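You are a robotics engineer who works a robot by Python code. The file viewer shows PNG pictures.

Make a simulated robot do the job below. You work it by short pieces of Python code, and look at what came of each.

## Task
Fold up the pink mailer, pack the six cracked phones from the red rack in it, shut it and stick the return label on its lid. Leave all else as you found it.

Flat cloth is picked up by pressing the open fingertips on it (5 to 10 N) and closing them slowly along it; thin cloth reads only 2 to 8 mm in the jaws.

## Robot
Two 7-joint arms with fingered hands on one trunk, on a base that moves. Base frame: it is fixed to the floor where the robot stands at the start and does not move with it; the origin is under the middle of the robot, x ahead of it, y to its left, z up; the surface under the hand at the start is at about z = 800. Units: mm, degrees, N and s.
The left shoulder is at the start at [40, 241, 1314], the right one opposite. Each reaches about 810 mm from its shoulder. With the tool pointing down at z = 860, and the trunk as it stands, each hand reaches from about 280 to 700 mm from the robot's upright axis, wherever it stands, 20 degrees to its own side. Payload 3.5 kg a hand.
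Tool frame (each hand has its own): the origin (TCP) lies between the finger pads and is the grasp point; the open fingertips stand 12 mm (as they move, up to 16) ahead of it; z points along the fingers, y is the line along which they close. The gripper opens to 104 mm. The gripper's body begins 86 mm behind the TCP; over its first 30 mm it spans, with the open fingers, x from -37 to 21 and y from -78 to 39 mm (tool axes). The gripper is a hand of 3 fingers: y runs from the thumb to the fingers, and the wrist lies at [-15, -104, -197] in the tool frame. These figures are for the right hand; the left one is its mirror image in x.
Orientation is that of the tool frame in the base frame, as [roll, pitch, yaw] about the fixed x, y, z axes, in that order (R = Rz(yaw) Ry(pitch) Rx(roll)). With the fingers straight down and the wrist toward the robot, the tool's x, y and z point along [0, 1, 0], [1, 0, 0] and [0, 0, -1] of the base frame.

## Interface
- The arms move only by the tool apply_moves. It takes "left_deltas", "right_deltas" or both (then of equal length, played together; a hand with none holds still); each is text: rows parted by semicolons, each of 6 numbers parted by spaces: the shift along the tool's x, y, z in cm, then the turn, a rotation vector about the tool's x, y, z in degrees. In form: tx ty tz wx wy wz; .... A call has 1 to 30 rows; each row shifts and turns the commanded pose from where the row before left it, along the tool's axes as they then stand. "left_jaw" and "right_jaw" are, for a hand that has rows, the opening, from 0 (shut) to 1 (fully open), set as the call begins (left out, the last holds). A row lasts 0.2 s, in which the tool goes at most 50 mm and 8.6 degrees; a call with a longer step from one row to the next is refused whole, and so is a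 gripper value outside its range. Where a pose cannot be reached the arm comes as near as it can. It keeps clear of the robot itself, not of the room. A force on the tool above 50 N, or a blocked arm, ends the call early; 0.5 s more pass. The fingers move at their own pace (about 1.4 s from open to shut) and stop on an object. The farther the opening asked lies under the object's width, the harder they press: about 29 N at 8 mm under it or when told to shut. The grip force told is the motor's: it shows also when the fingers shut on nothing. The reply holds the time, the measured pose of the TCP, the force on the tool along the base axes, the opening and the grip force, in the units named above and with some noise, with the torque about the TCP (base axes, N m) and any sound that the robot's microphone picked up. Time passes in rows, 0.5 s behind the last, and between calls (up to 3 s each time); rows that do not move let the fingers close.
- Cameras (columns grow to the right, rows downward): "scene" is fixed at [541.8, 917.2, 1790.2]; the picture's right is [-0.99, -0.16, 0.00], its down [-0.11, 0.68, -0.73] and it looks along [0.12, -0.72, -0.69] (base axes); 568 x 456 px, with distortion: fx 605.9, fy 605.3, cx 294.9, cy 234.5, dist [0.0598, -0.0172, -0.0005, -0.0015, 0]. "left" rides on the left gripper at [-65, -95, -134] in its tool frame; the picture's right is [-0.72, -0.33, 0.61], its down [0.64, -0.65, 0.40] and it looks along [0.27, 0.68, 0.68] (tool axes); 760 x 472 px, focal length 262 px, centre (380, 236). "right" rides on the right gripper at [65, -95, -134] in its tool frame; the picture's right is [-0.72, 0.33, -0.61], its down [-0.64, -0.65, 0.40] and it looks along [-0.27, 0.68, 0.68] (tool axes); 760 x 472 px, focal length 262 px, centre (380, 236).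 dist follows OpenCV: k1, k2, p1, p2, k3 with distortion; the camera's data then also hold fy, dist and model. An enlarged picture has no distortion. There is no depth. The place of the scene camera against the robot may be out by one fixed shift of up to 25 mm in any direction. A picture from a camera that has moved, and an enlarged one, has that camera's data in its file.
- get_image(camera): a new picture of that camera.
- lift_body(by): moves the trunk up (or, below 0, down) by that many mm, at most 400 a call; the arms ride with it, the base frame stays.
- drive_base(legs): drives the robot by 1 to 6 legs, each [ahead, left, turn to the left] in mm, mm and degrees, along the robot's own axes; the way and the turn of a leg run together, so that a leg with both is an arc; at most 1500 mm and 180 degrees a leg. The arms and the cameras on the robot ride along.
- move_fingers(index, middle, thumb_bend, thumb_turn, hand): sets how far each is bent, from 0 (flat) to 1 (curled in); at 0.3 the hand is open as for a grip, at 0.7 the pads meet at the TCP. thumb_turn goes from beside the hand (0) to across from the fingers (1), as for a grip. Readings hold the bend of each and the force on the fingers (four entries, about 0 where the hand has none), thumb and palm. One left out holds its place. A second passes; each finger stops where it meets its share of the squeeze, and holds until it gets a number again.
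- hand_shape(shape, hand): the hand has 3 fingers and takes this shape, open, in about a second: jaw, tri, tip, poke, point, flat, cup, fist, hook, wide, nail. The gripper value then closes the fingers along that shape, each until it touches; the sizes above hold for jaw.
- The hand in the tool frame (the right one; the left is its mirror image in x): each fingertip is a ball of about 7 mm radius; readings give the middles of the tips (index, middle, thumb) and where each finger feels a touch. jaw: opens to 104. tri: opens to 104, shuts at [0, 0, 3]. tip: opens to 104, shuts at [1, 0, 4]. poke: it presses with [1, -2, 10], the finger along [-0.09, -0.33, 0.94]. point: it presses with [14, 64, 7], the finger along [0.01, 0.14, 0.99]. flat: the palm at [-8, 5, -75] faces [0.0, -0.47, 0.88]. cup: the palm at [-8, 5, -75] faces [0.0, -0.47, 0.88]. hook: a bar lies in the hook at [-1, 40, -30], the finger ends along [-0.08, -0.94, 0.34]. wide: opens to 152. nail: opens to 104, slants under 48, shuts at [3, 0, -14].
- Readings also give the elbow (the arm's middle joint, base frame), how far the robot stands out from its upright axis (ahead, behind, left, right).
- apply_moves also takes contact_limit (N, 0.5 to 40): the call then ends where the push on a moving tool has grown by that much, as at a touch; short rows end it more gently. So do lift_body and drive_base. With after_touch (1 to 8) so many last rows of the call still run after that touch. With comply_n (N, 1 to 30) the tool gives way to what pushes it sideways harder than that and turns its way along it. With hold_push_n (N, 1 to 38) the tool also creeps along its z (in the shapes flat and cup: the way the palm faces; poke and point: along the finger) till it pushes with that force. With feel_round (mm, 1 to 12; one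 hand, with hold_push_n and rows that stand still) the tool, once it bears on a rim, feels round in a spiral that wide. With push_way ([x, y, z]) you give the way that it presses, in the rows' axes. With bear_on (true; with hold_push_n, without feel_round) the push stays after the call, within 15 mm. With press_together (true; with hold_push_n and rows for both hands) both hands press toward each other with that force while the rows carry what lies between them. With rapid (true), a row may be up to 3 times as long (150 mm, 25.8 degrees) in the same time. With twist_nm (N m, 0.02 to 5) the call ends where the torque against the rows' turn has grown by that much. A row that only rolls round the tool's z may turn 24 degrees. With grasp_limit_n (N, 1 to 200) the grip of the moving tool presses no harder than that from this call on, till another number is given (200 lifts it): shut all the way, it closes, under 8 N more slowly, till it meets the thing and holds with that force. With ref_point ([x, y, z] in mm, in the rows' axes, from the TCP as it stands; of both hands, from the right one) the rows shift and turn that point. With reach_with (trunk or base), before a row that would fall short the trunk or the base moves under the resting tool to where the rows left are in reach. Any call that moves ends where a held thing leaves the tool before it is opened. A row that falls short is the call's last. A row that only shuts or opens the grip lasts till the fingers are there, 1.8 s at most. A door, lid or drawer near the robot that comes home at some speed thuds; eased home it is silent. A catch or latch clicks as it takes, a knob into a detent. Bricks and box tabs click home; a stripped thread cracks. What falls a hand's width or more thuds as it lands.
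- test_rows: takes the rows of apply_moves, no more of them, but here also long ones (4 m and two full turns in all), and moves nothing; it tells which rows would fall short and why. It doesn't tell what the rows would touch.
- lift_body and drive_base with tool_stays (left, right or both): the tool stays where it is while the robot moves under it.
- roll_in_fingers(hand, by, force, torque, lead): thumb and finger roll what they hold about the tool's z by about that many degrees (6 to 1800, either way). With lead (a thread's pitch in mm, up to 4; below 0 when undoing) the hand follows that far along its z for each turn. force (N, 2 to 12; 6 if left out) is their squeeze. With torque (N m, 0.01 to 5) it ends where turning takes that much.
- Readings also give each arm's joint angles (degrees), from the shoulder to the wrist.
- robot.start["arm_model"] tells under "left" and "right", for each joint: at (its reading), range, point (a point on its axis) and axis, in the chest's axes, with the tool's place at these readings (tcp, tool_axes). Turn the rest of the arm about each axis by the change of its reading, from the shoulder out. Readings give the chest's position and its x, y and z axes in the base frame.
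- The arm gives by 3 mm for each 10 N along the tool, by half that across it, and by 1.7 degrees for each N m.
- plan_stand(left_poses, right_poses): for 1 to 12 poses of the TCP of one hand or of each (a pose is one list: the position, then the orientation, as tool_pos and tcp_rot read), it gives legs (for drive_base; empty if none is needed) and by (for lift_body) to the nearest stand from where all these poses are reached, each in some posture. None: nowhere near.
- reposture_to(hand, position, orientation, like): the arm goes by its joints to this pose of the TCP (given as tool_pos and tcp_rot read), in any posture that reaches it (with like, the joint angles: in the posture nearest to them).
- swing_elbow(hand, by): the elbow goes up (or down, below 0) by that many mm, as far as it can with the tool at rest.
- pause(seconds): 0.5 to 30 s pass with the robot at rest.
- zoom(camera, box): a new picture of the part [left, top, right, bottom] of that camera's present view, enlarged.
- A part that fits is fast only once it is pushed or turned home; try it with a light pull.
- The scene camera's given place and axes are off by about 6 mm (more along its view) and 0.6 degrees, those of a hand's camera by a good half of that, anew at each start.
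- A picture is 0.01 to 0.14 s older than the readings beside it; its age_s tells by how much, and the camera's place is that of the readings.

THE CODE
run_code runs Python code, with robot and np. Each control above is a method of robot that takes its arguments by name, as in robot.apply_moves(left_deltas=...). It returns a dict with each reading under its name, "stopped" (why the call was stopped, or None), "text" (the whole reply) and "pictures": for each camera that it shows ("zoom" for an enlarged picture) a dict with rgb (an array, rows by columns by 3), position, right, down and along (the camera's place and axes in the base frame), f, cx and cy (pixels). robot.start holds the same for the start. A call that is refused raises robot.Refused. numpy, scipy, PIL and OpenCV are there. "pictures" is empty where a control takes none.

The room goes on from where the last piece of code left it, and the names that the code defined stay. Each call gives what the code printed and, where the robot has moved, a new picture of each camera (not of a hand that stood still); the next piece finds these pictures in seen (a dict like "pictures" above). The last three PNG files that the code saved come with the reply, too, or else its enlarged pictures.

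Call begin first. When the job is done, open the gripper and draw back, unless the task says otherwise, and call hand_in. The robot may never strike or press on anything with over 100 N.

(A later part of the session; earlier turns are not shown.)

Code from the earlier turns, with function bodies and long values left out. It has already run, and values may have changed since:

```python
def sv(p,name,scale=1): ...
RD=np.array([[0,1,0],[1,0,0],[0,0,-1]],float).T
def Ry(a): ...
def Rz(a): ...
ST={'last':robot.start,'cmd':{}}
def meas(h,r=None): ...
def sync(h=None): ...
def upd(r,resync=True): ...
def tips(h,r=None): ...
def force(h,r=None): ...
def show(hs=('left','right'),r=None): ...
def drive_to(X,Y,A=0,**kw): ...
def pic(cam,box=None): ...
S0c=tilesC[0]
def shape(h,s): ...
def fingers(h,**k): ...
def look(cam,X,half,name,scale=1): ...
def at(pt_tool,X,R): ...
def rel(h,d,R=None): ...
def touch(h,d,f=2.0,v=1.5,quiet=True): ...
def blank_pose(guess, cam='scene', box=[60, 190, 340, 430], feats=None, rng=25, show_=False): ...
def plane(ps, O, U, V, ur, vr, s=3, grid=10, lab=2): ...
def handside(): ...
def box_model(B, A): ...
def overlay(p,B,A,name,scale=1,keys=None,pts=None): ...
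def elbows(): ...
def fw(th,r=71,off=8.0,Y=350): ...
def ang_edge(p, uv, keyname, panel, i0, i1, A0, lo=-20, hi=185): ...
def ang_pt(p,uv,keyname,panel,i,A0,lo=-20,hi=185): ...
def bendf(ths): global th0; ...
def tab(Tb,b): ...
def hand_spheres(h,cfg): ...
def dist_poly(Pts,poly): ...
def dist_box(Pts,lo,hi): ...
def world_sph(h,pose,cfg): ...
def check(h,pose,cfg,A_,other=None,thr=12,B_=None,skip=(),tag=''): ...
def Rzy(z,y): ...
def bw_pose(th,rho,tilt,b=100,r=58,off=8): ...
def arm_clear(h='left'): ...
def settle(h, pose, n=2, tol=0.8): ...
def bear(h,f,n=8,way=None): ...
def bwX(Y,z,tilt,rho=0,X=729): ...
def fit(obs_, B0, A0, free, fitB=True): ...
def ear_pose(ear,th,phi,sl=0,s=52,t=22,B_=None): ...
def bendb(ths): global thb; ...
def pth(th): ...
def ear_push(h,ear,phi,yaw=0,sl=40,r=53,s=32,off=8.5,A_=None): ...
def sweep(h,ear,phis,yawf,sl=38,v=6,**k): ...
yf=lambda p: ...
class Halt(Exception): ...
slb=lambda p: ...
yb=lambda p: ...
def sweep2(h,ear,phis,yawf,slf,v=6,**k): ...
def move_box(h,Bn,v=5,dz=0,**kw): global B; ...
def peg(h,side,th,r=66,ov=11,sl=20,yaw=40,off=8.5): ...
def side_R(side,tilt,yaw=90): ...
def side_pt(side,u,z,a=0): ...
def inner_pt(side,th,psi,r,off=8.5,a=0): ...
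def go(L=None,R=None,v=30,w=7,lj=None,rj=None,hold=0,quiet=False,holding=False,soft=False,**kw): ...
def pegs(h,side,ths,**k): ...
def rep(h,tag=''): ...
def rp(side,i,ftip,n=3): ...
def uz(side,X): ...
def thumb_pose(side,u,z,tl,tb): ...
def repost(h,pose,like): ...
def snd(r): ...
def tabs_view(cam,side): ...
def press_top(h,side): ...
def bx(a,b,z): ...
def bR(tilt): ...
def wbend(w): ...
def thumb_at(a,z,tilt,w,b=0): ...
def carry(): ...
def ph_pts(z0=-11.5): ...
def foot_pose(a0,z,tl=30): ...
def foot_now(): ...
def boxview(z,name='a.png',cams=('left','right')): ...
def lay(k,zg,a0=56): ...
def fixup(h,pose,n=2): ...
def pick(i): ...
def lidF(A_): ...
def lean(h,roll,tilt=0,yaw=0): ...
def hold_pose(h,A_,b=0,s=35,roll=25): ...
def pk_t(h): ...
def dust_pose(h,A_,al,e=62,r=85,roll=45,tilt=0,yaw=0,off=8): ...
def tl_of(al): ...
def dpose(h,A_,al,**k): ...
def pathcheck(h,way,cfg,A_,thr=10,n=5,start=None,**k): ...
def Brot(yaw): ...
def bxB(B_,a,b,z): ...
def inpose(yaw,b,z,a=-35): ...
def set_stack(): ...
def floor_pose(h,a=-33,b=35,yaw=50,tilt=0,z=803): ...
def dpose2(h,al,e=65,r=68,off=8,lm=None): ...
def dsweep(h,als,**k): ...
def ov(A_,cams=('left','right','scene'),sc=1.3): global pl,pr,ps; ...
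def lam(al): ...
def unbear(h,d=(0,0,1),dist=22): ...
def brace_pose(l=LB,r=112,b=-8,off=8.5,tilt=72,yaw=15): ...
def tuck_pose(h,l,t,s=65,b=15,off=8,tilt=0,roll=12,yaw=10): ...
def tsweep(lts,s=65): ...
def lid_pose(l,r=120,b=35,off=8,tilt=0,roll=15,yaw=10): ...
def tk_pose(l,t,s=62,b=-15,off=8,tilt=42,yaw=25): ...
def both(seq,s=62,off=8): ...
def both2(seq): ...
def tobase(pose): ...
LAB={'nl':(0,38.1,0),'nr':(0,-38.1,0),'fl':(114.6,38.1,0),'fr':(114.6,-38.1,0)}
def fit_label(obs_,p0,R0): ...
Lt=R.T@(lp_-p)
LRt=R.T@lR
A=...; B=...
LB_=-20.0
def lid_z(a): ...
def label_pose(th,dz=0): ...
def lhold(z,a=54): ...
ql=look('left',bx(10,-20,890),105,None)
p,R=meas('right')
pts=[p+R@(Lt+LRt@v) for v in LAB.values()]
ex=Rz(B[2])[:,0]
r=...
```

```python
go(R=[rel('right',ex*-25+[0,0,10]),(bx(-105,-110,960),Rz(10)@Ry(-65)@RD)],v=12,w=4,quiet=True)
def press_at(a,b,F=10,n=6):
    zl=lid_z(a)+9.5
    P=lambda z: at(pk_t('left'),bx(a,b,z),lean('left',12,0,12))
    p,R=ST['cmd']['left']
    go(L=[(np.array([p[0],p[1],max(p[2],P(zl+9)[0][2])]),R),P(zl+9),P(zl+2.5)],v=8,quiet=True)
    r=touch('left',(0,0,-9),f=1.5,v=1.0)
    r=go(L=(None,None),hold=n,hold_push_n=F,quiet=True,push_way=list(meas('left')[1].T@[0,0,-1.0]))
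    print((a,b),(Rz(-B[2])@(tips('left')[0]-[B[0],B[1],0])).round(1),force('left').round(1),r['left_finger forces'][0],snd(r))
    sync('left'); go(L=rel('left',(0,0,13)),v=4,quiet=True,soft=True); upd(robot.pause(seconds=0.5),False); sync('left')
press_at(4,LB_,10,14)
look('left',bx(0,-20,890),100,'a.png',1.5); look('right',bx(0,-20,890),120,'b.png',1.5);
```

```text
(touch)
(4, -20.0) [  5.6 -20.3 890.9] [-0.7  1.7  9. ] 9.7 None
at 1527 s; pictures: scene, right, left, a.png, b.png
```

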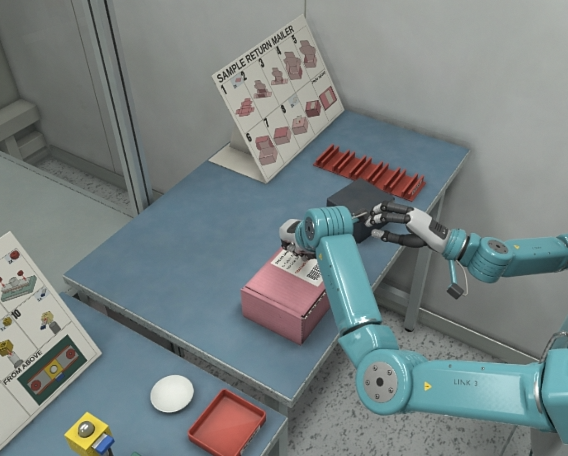

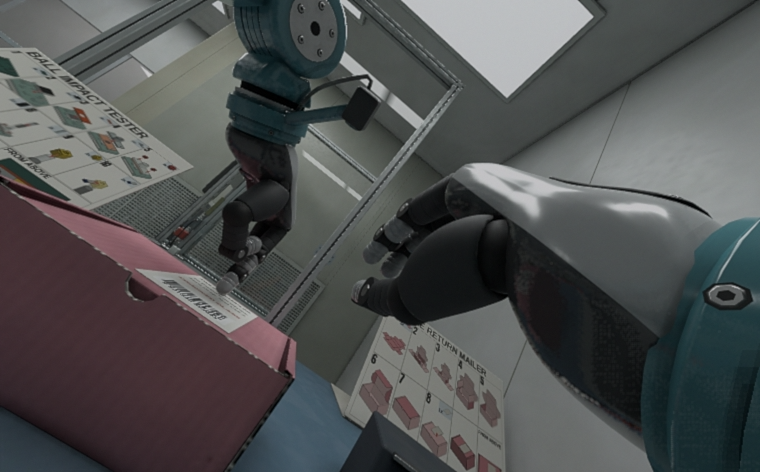

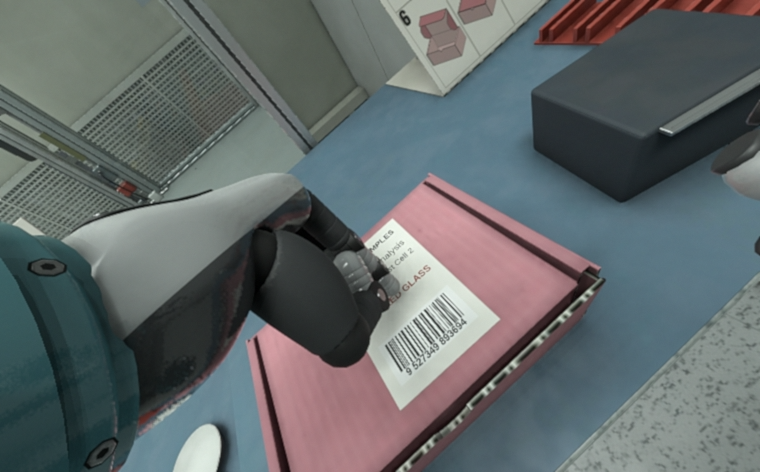

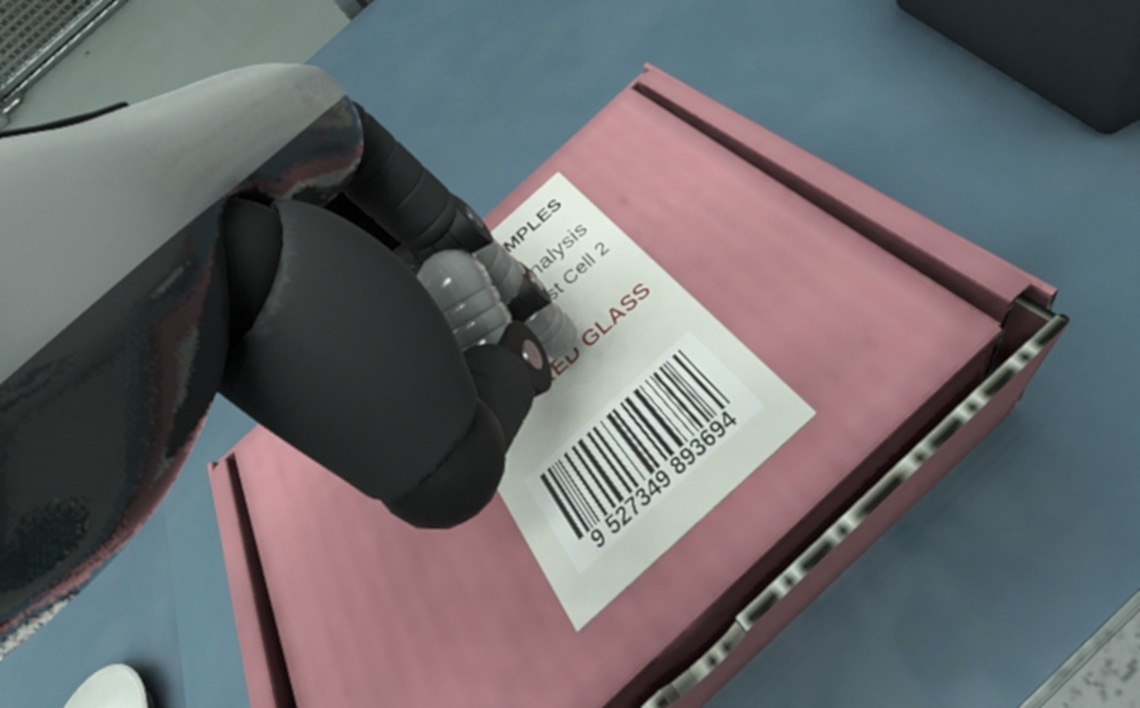

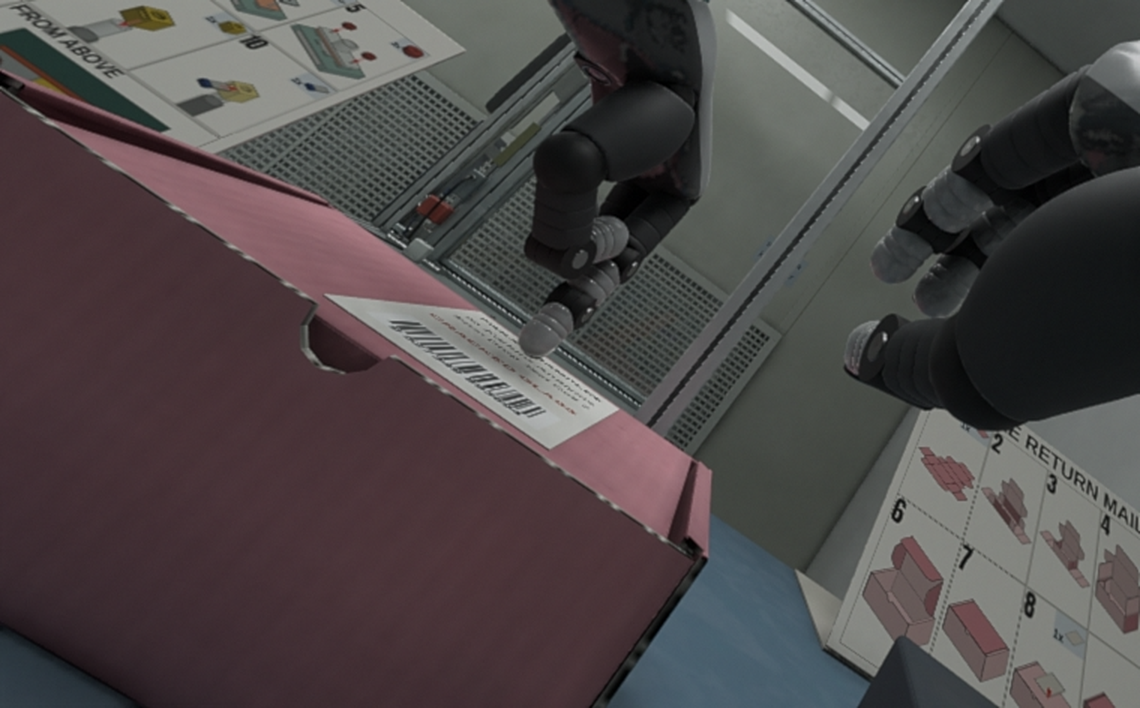

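```python
for a,db in ((4,27),(48,27),(50,0),(48,-27),(4,-27),(-41,-27),(-42,0),(-41,27),(-18,0),(27,0)):
    press_at(a,LB_+db,10,10)
go(L=(bx(0,70,985),lean('left',12,0,12)),v=15,quiet=True)
ql=look('left',bx(0,-10,885),125,'a.png',1.5); look('right',bx(0,-20,890),120,'b.png',1.5);
```

```text
(touch)
(4, 7.0) [  2.6   7.3 891.3] [-2.1  1.3 10.2] 10.1 None
  (touch)
(48, 7.0) [ 48.5   4.5 893.9] [ 0.5  0.3 11.6] 11.4 None
  (touch)
(50, -20.0) [ 51.  -20.9 892. ] [1.7 2.1 7.8] 8.4 None
  (touch)
(48, -47.0) [ 48.3 -44.7 892.7] [-0.8  1.8  9.9] 10.5 None
  (touch)
(4, -47.0) [  3.1 -46.2 891.9] [ 2.2 -0.3 10. ] 9.8 None
  (touch)
(-41, -47.0) [-38.5 -47.7 889.3] [0.7 1.9 9.2] 9.5 None
  (touch)
(-42, -20.0) [-41.5 -21.  889.3] [-0.5  2.3  8.6] 9.5 None
  (touch)
(-41, 7.0) [-44.8   8.5 890.1] [0.7 0.8 8.3] 7.3 None
  (touch)
(-18, -20.0) [-19.1 -21.  892.5] [ 0.1  0.5 11.7] 11.2 None
  (touch)
(27, -20.0) [ 26.2 -20.3 892.5] [-1.2  1.   9.8] 9.4 None
at 1608 s; pictures: scene, left, a.png, b.png
```

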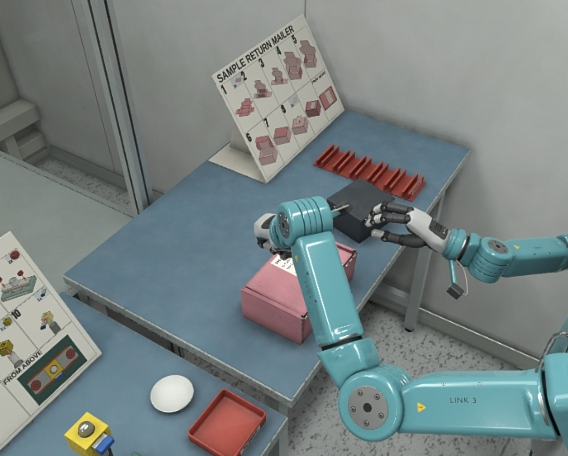

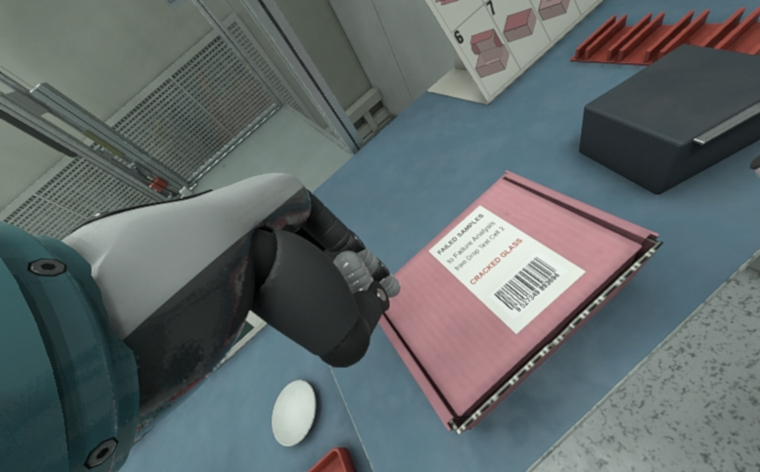

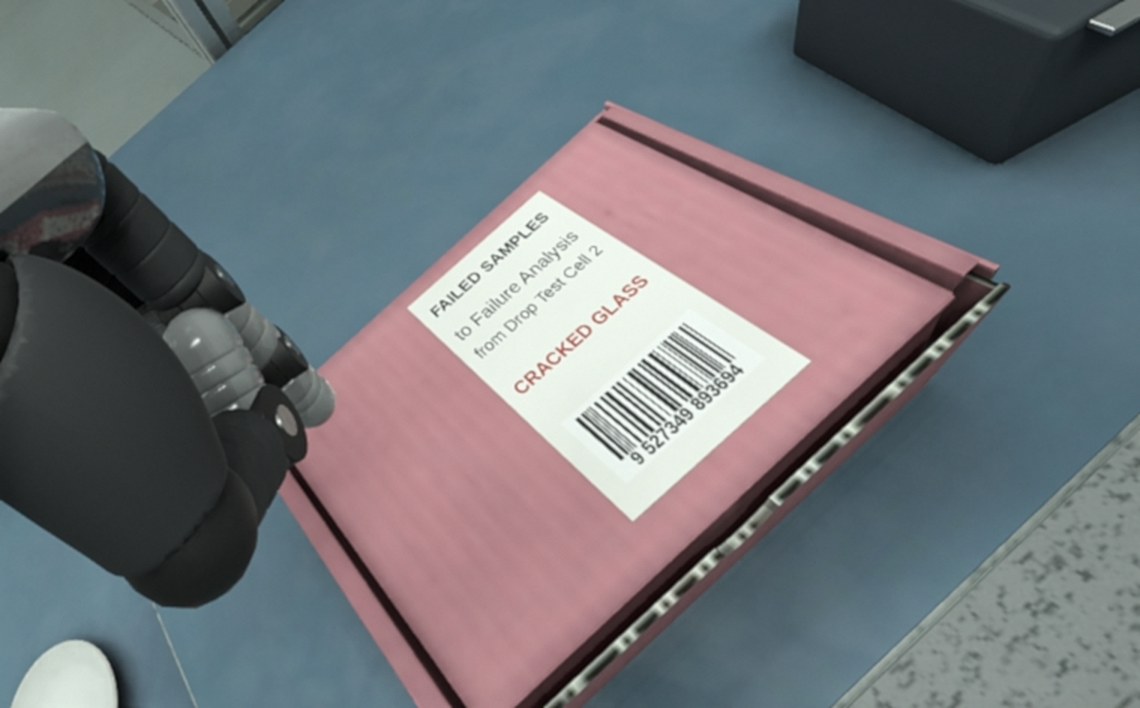

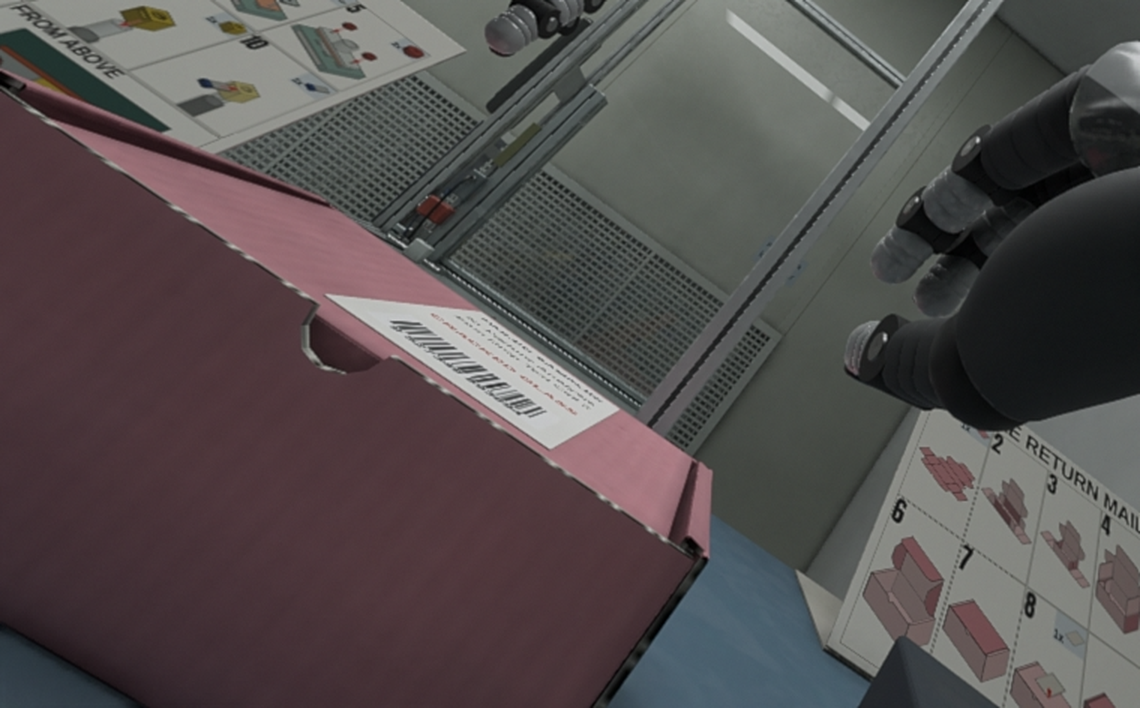

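```python
def labview(q): return plane(q,bx(0,0,883.5),-Rz(B[2])[:,1],Rz(B[2])[:,0],(-115,115),(-85,85),3,10)
v0=labview(ql)
P=lambda a,b,z: at(pk_t('left'),bx(a,b,z),lean('left',12,0,12))
go(L=[P(4,-42,915),P(4,-42,895)],v=10,quiet=True)
touch('left',(0,0,-9),f=1.5,v=1.0)
pw=list(meas('left')[1].T@[0,0,-1.0])
go(L=(None,None),hold=4,hold_push_n=4,quiet=True,push_way=pw)
r=go(L=rel('left',Rz(B[2])[:,1]*22),v=2,hold_push_n=4,quiet=True,push_way=pw); print(force('left').round(1),(Rz(-B[2])@(tips('left')[0]-[B[0],B[1],0])).round(1),snd(r))
sync('left'); go(L=rel('left',(0,0,15)),v=4,quiet=True,soft=True); sync('left')
go(L=(bx(0,70,985),lean('left',12,0,12)),v=15,quiet=True)
ql2=look('left',bx(0,-10,885),125,None); sv(np.hstack([v0,labview(ql2)]),'a.png'); look('right',bx(0,-20,890),120,'b.png',1.5);
```

```text
(touch)
[ 0.1 -1.5  4. ] [  6.2 -21.2 892. ] None
at 1621 s; pictures: scene, left, a.png, b.png
```

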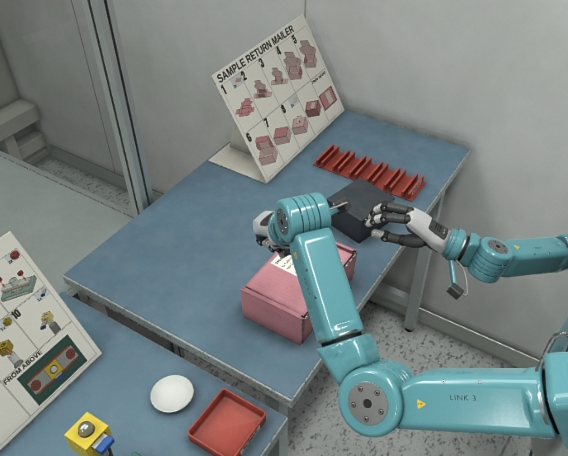

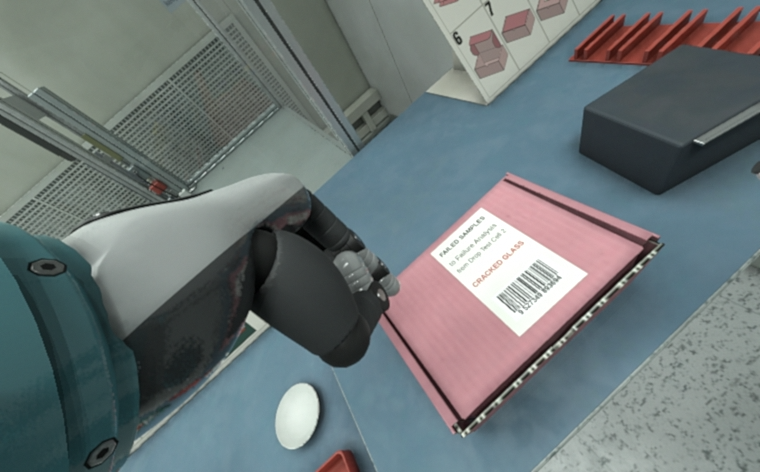

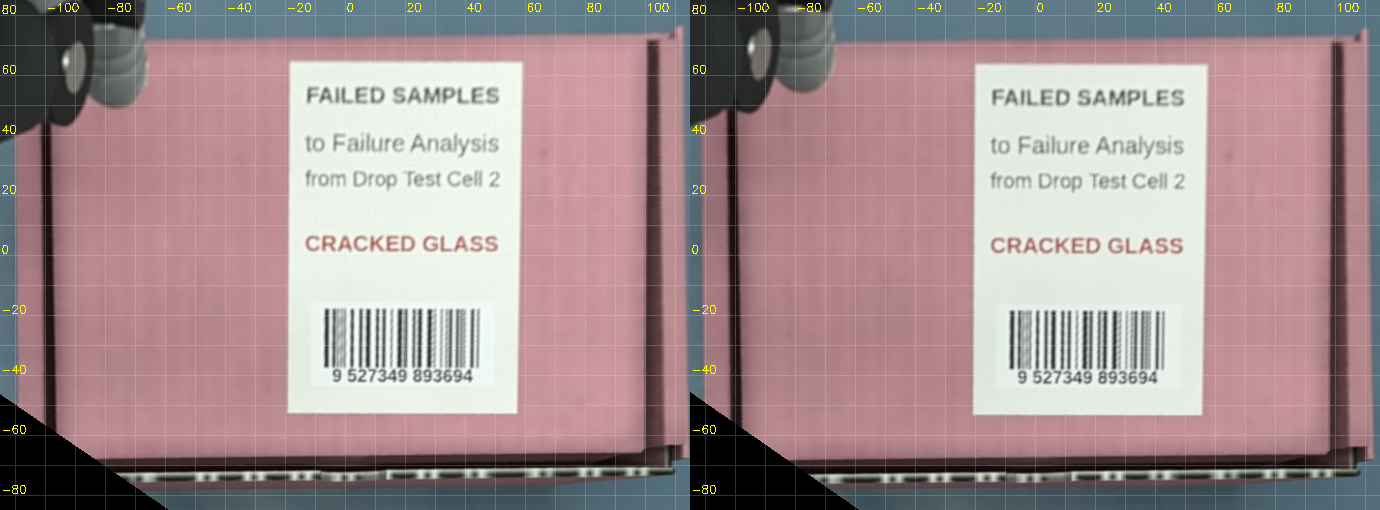

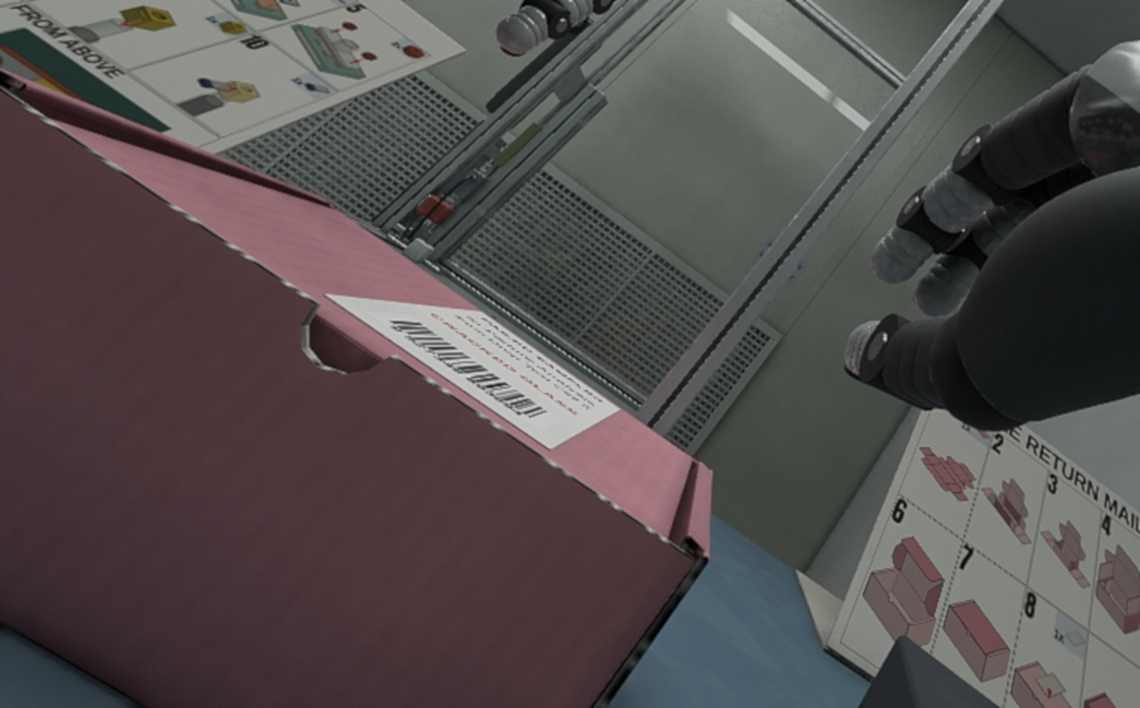

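```python
go(L=(np.array([500,470,1030.]),lean('left',5,0,12)),R=(np.array([470,150,1000.]),Rz(8)@Ry(-45)@RD),v=20,w=5,quiet=True,soft=True)
shape('left','jaw'); shape('right','jaw')
go(L=(None,None),R=(None,None),lj=1.0,rj=1.0,hold=5,quiet=True)
drive_to(-200,260); show(); arm_clear('left'); arm_clear('right')
upd(robot.pause(seconds=5),False)
sN=pic('scene'); a0_=np.asarray(S0c['rgb']).astype(np.uint8); a1_=np.asarray(sN['rgb']).astype(np.uint8)
print(a0_.shape,a1_.shape)
d=np.clip(np.abs(a0_.astype(int)-a1_.astype(int))*3,0,255).astype(np.uint8)
sv(np.hstack([a0_,a1_]),'a.png',1.3); sv(d,'b.png',2); look('scene',bx(0,0,860),150,'c.png',1.7);
```

```text
base [-202.93  262.1     0.55] None ['stops so far: 1']
L p [ 327.9  438.7 1030.2] z [-0.02 -0.08 -1.  ] y [ 0.98 -0.22  0.  ] F [ 0.6 -1.3 -0.1] w 101.1 gf 0.0 ff [0.0, 0.0, 0.0, 0.0, 0.0, 0.1]
R p [ 297.7  119.4 1000.8] z [ 0.7   0.09 -0.7 ] y [0.7  0.1  0.71] F [ 0.4 -0.8 -0.2] w 102.7 gf 0.0 ff [0.0, 0.0, 0.0, 0.0, 0.0, 0.1]
  stop: None ['stops so far: 1']
left elbow [  99.  646. 1033.] wrist [ 233.  493. 1225.] {}
right elbow [ -23. -143.  932.] wrist [  89.   76. 1066.] {}
(456, 568, 3) (456, 568, 3)
at 1633 s; pictures: scene, right, left, a.png, b.png, c.png
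```

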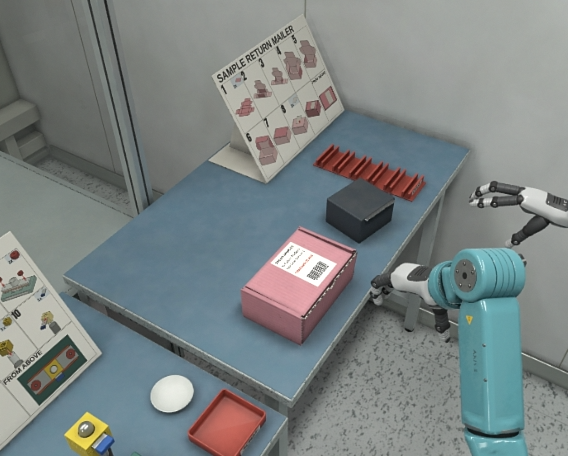

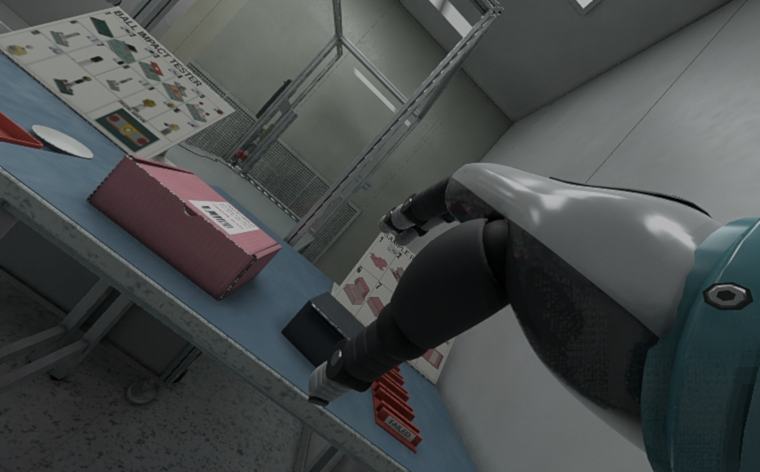

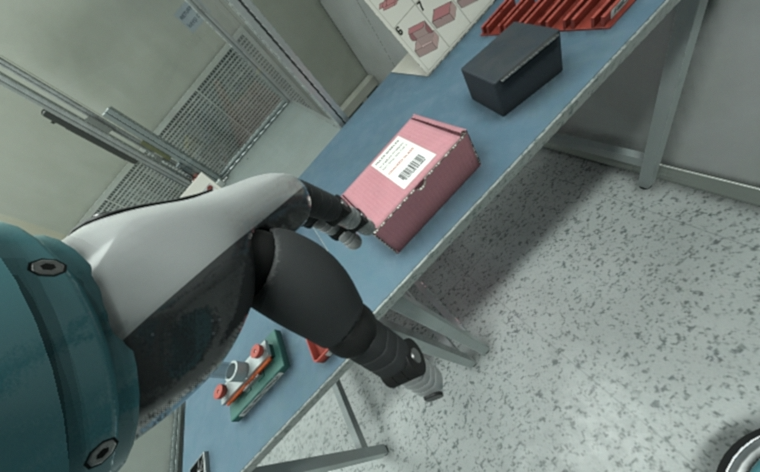

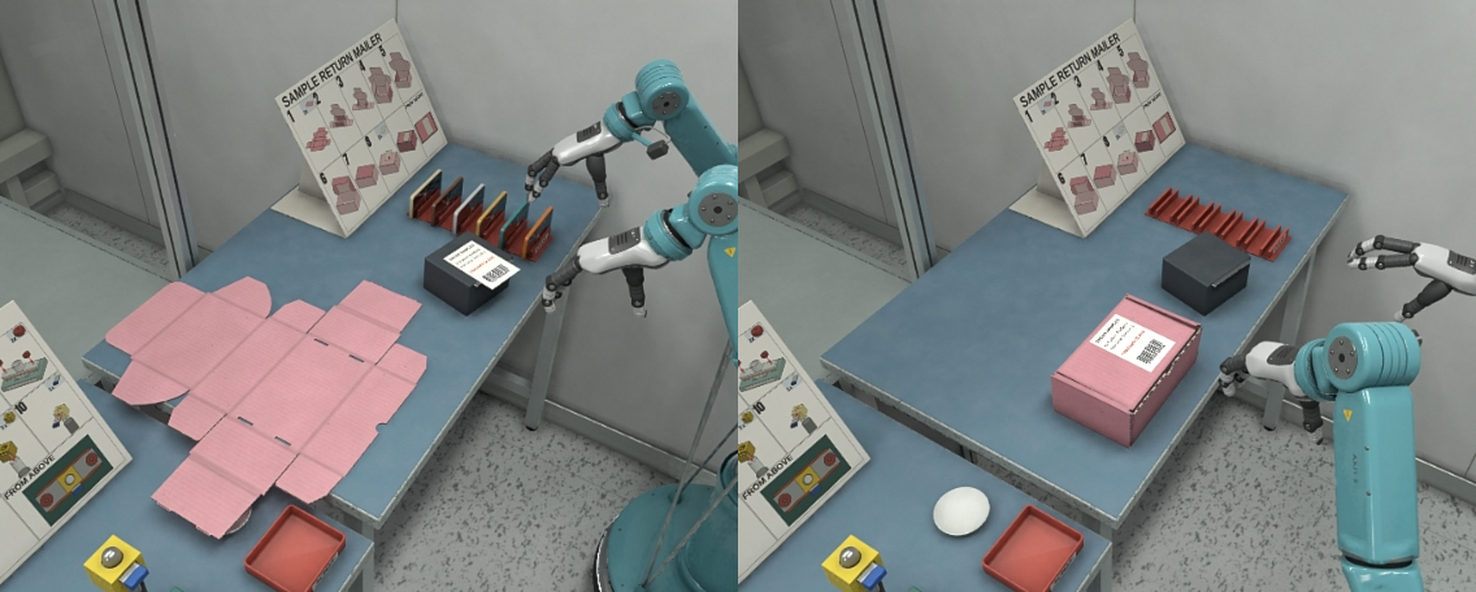

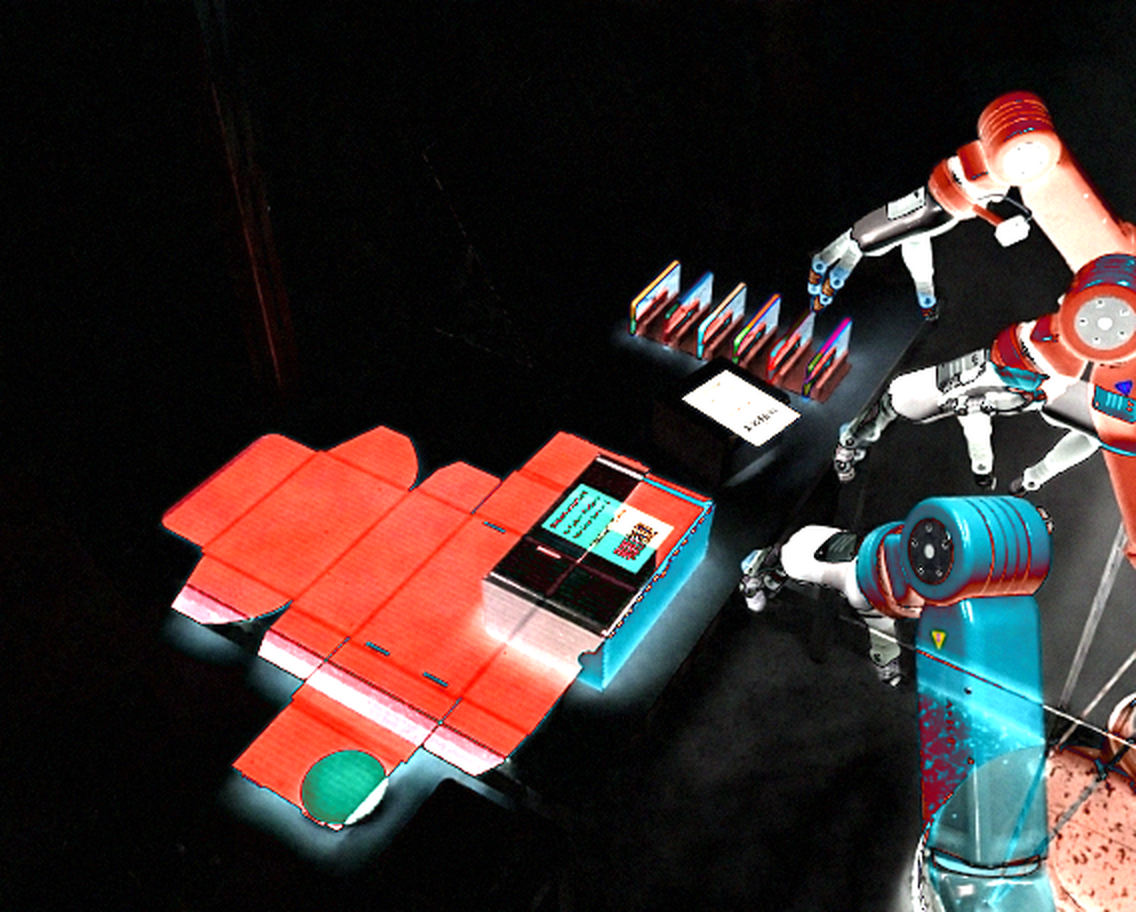

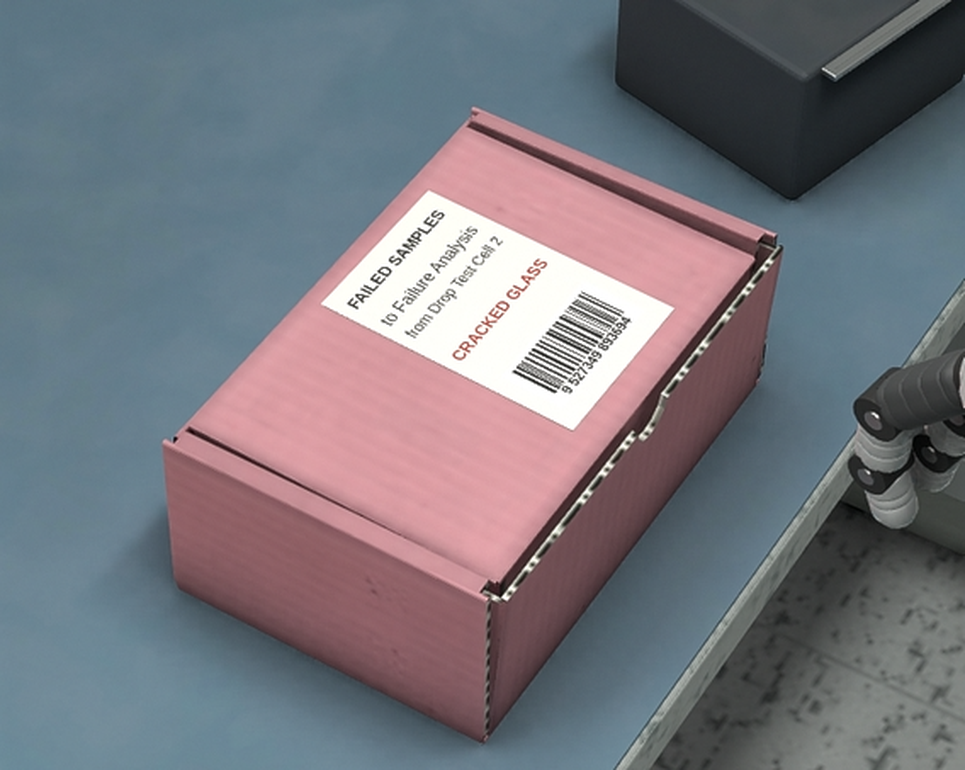

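Request:
hand_in()

```text
Handed in.
```

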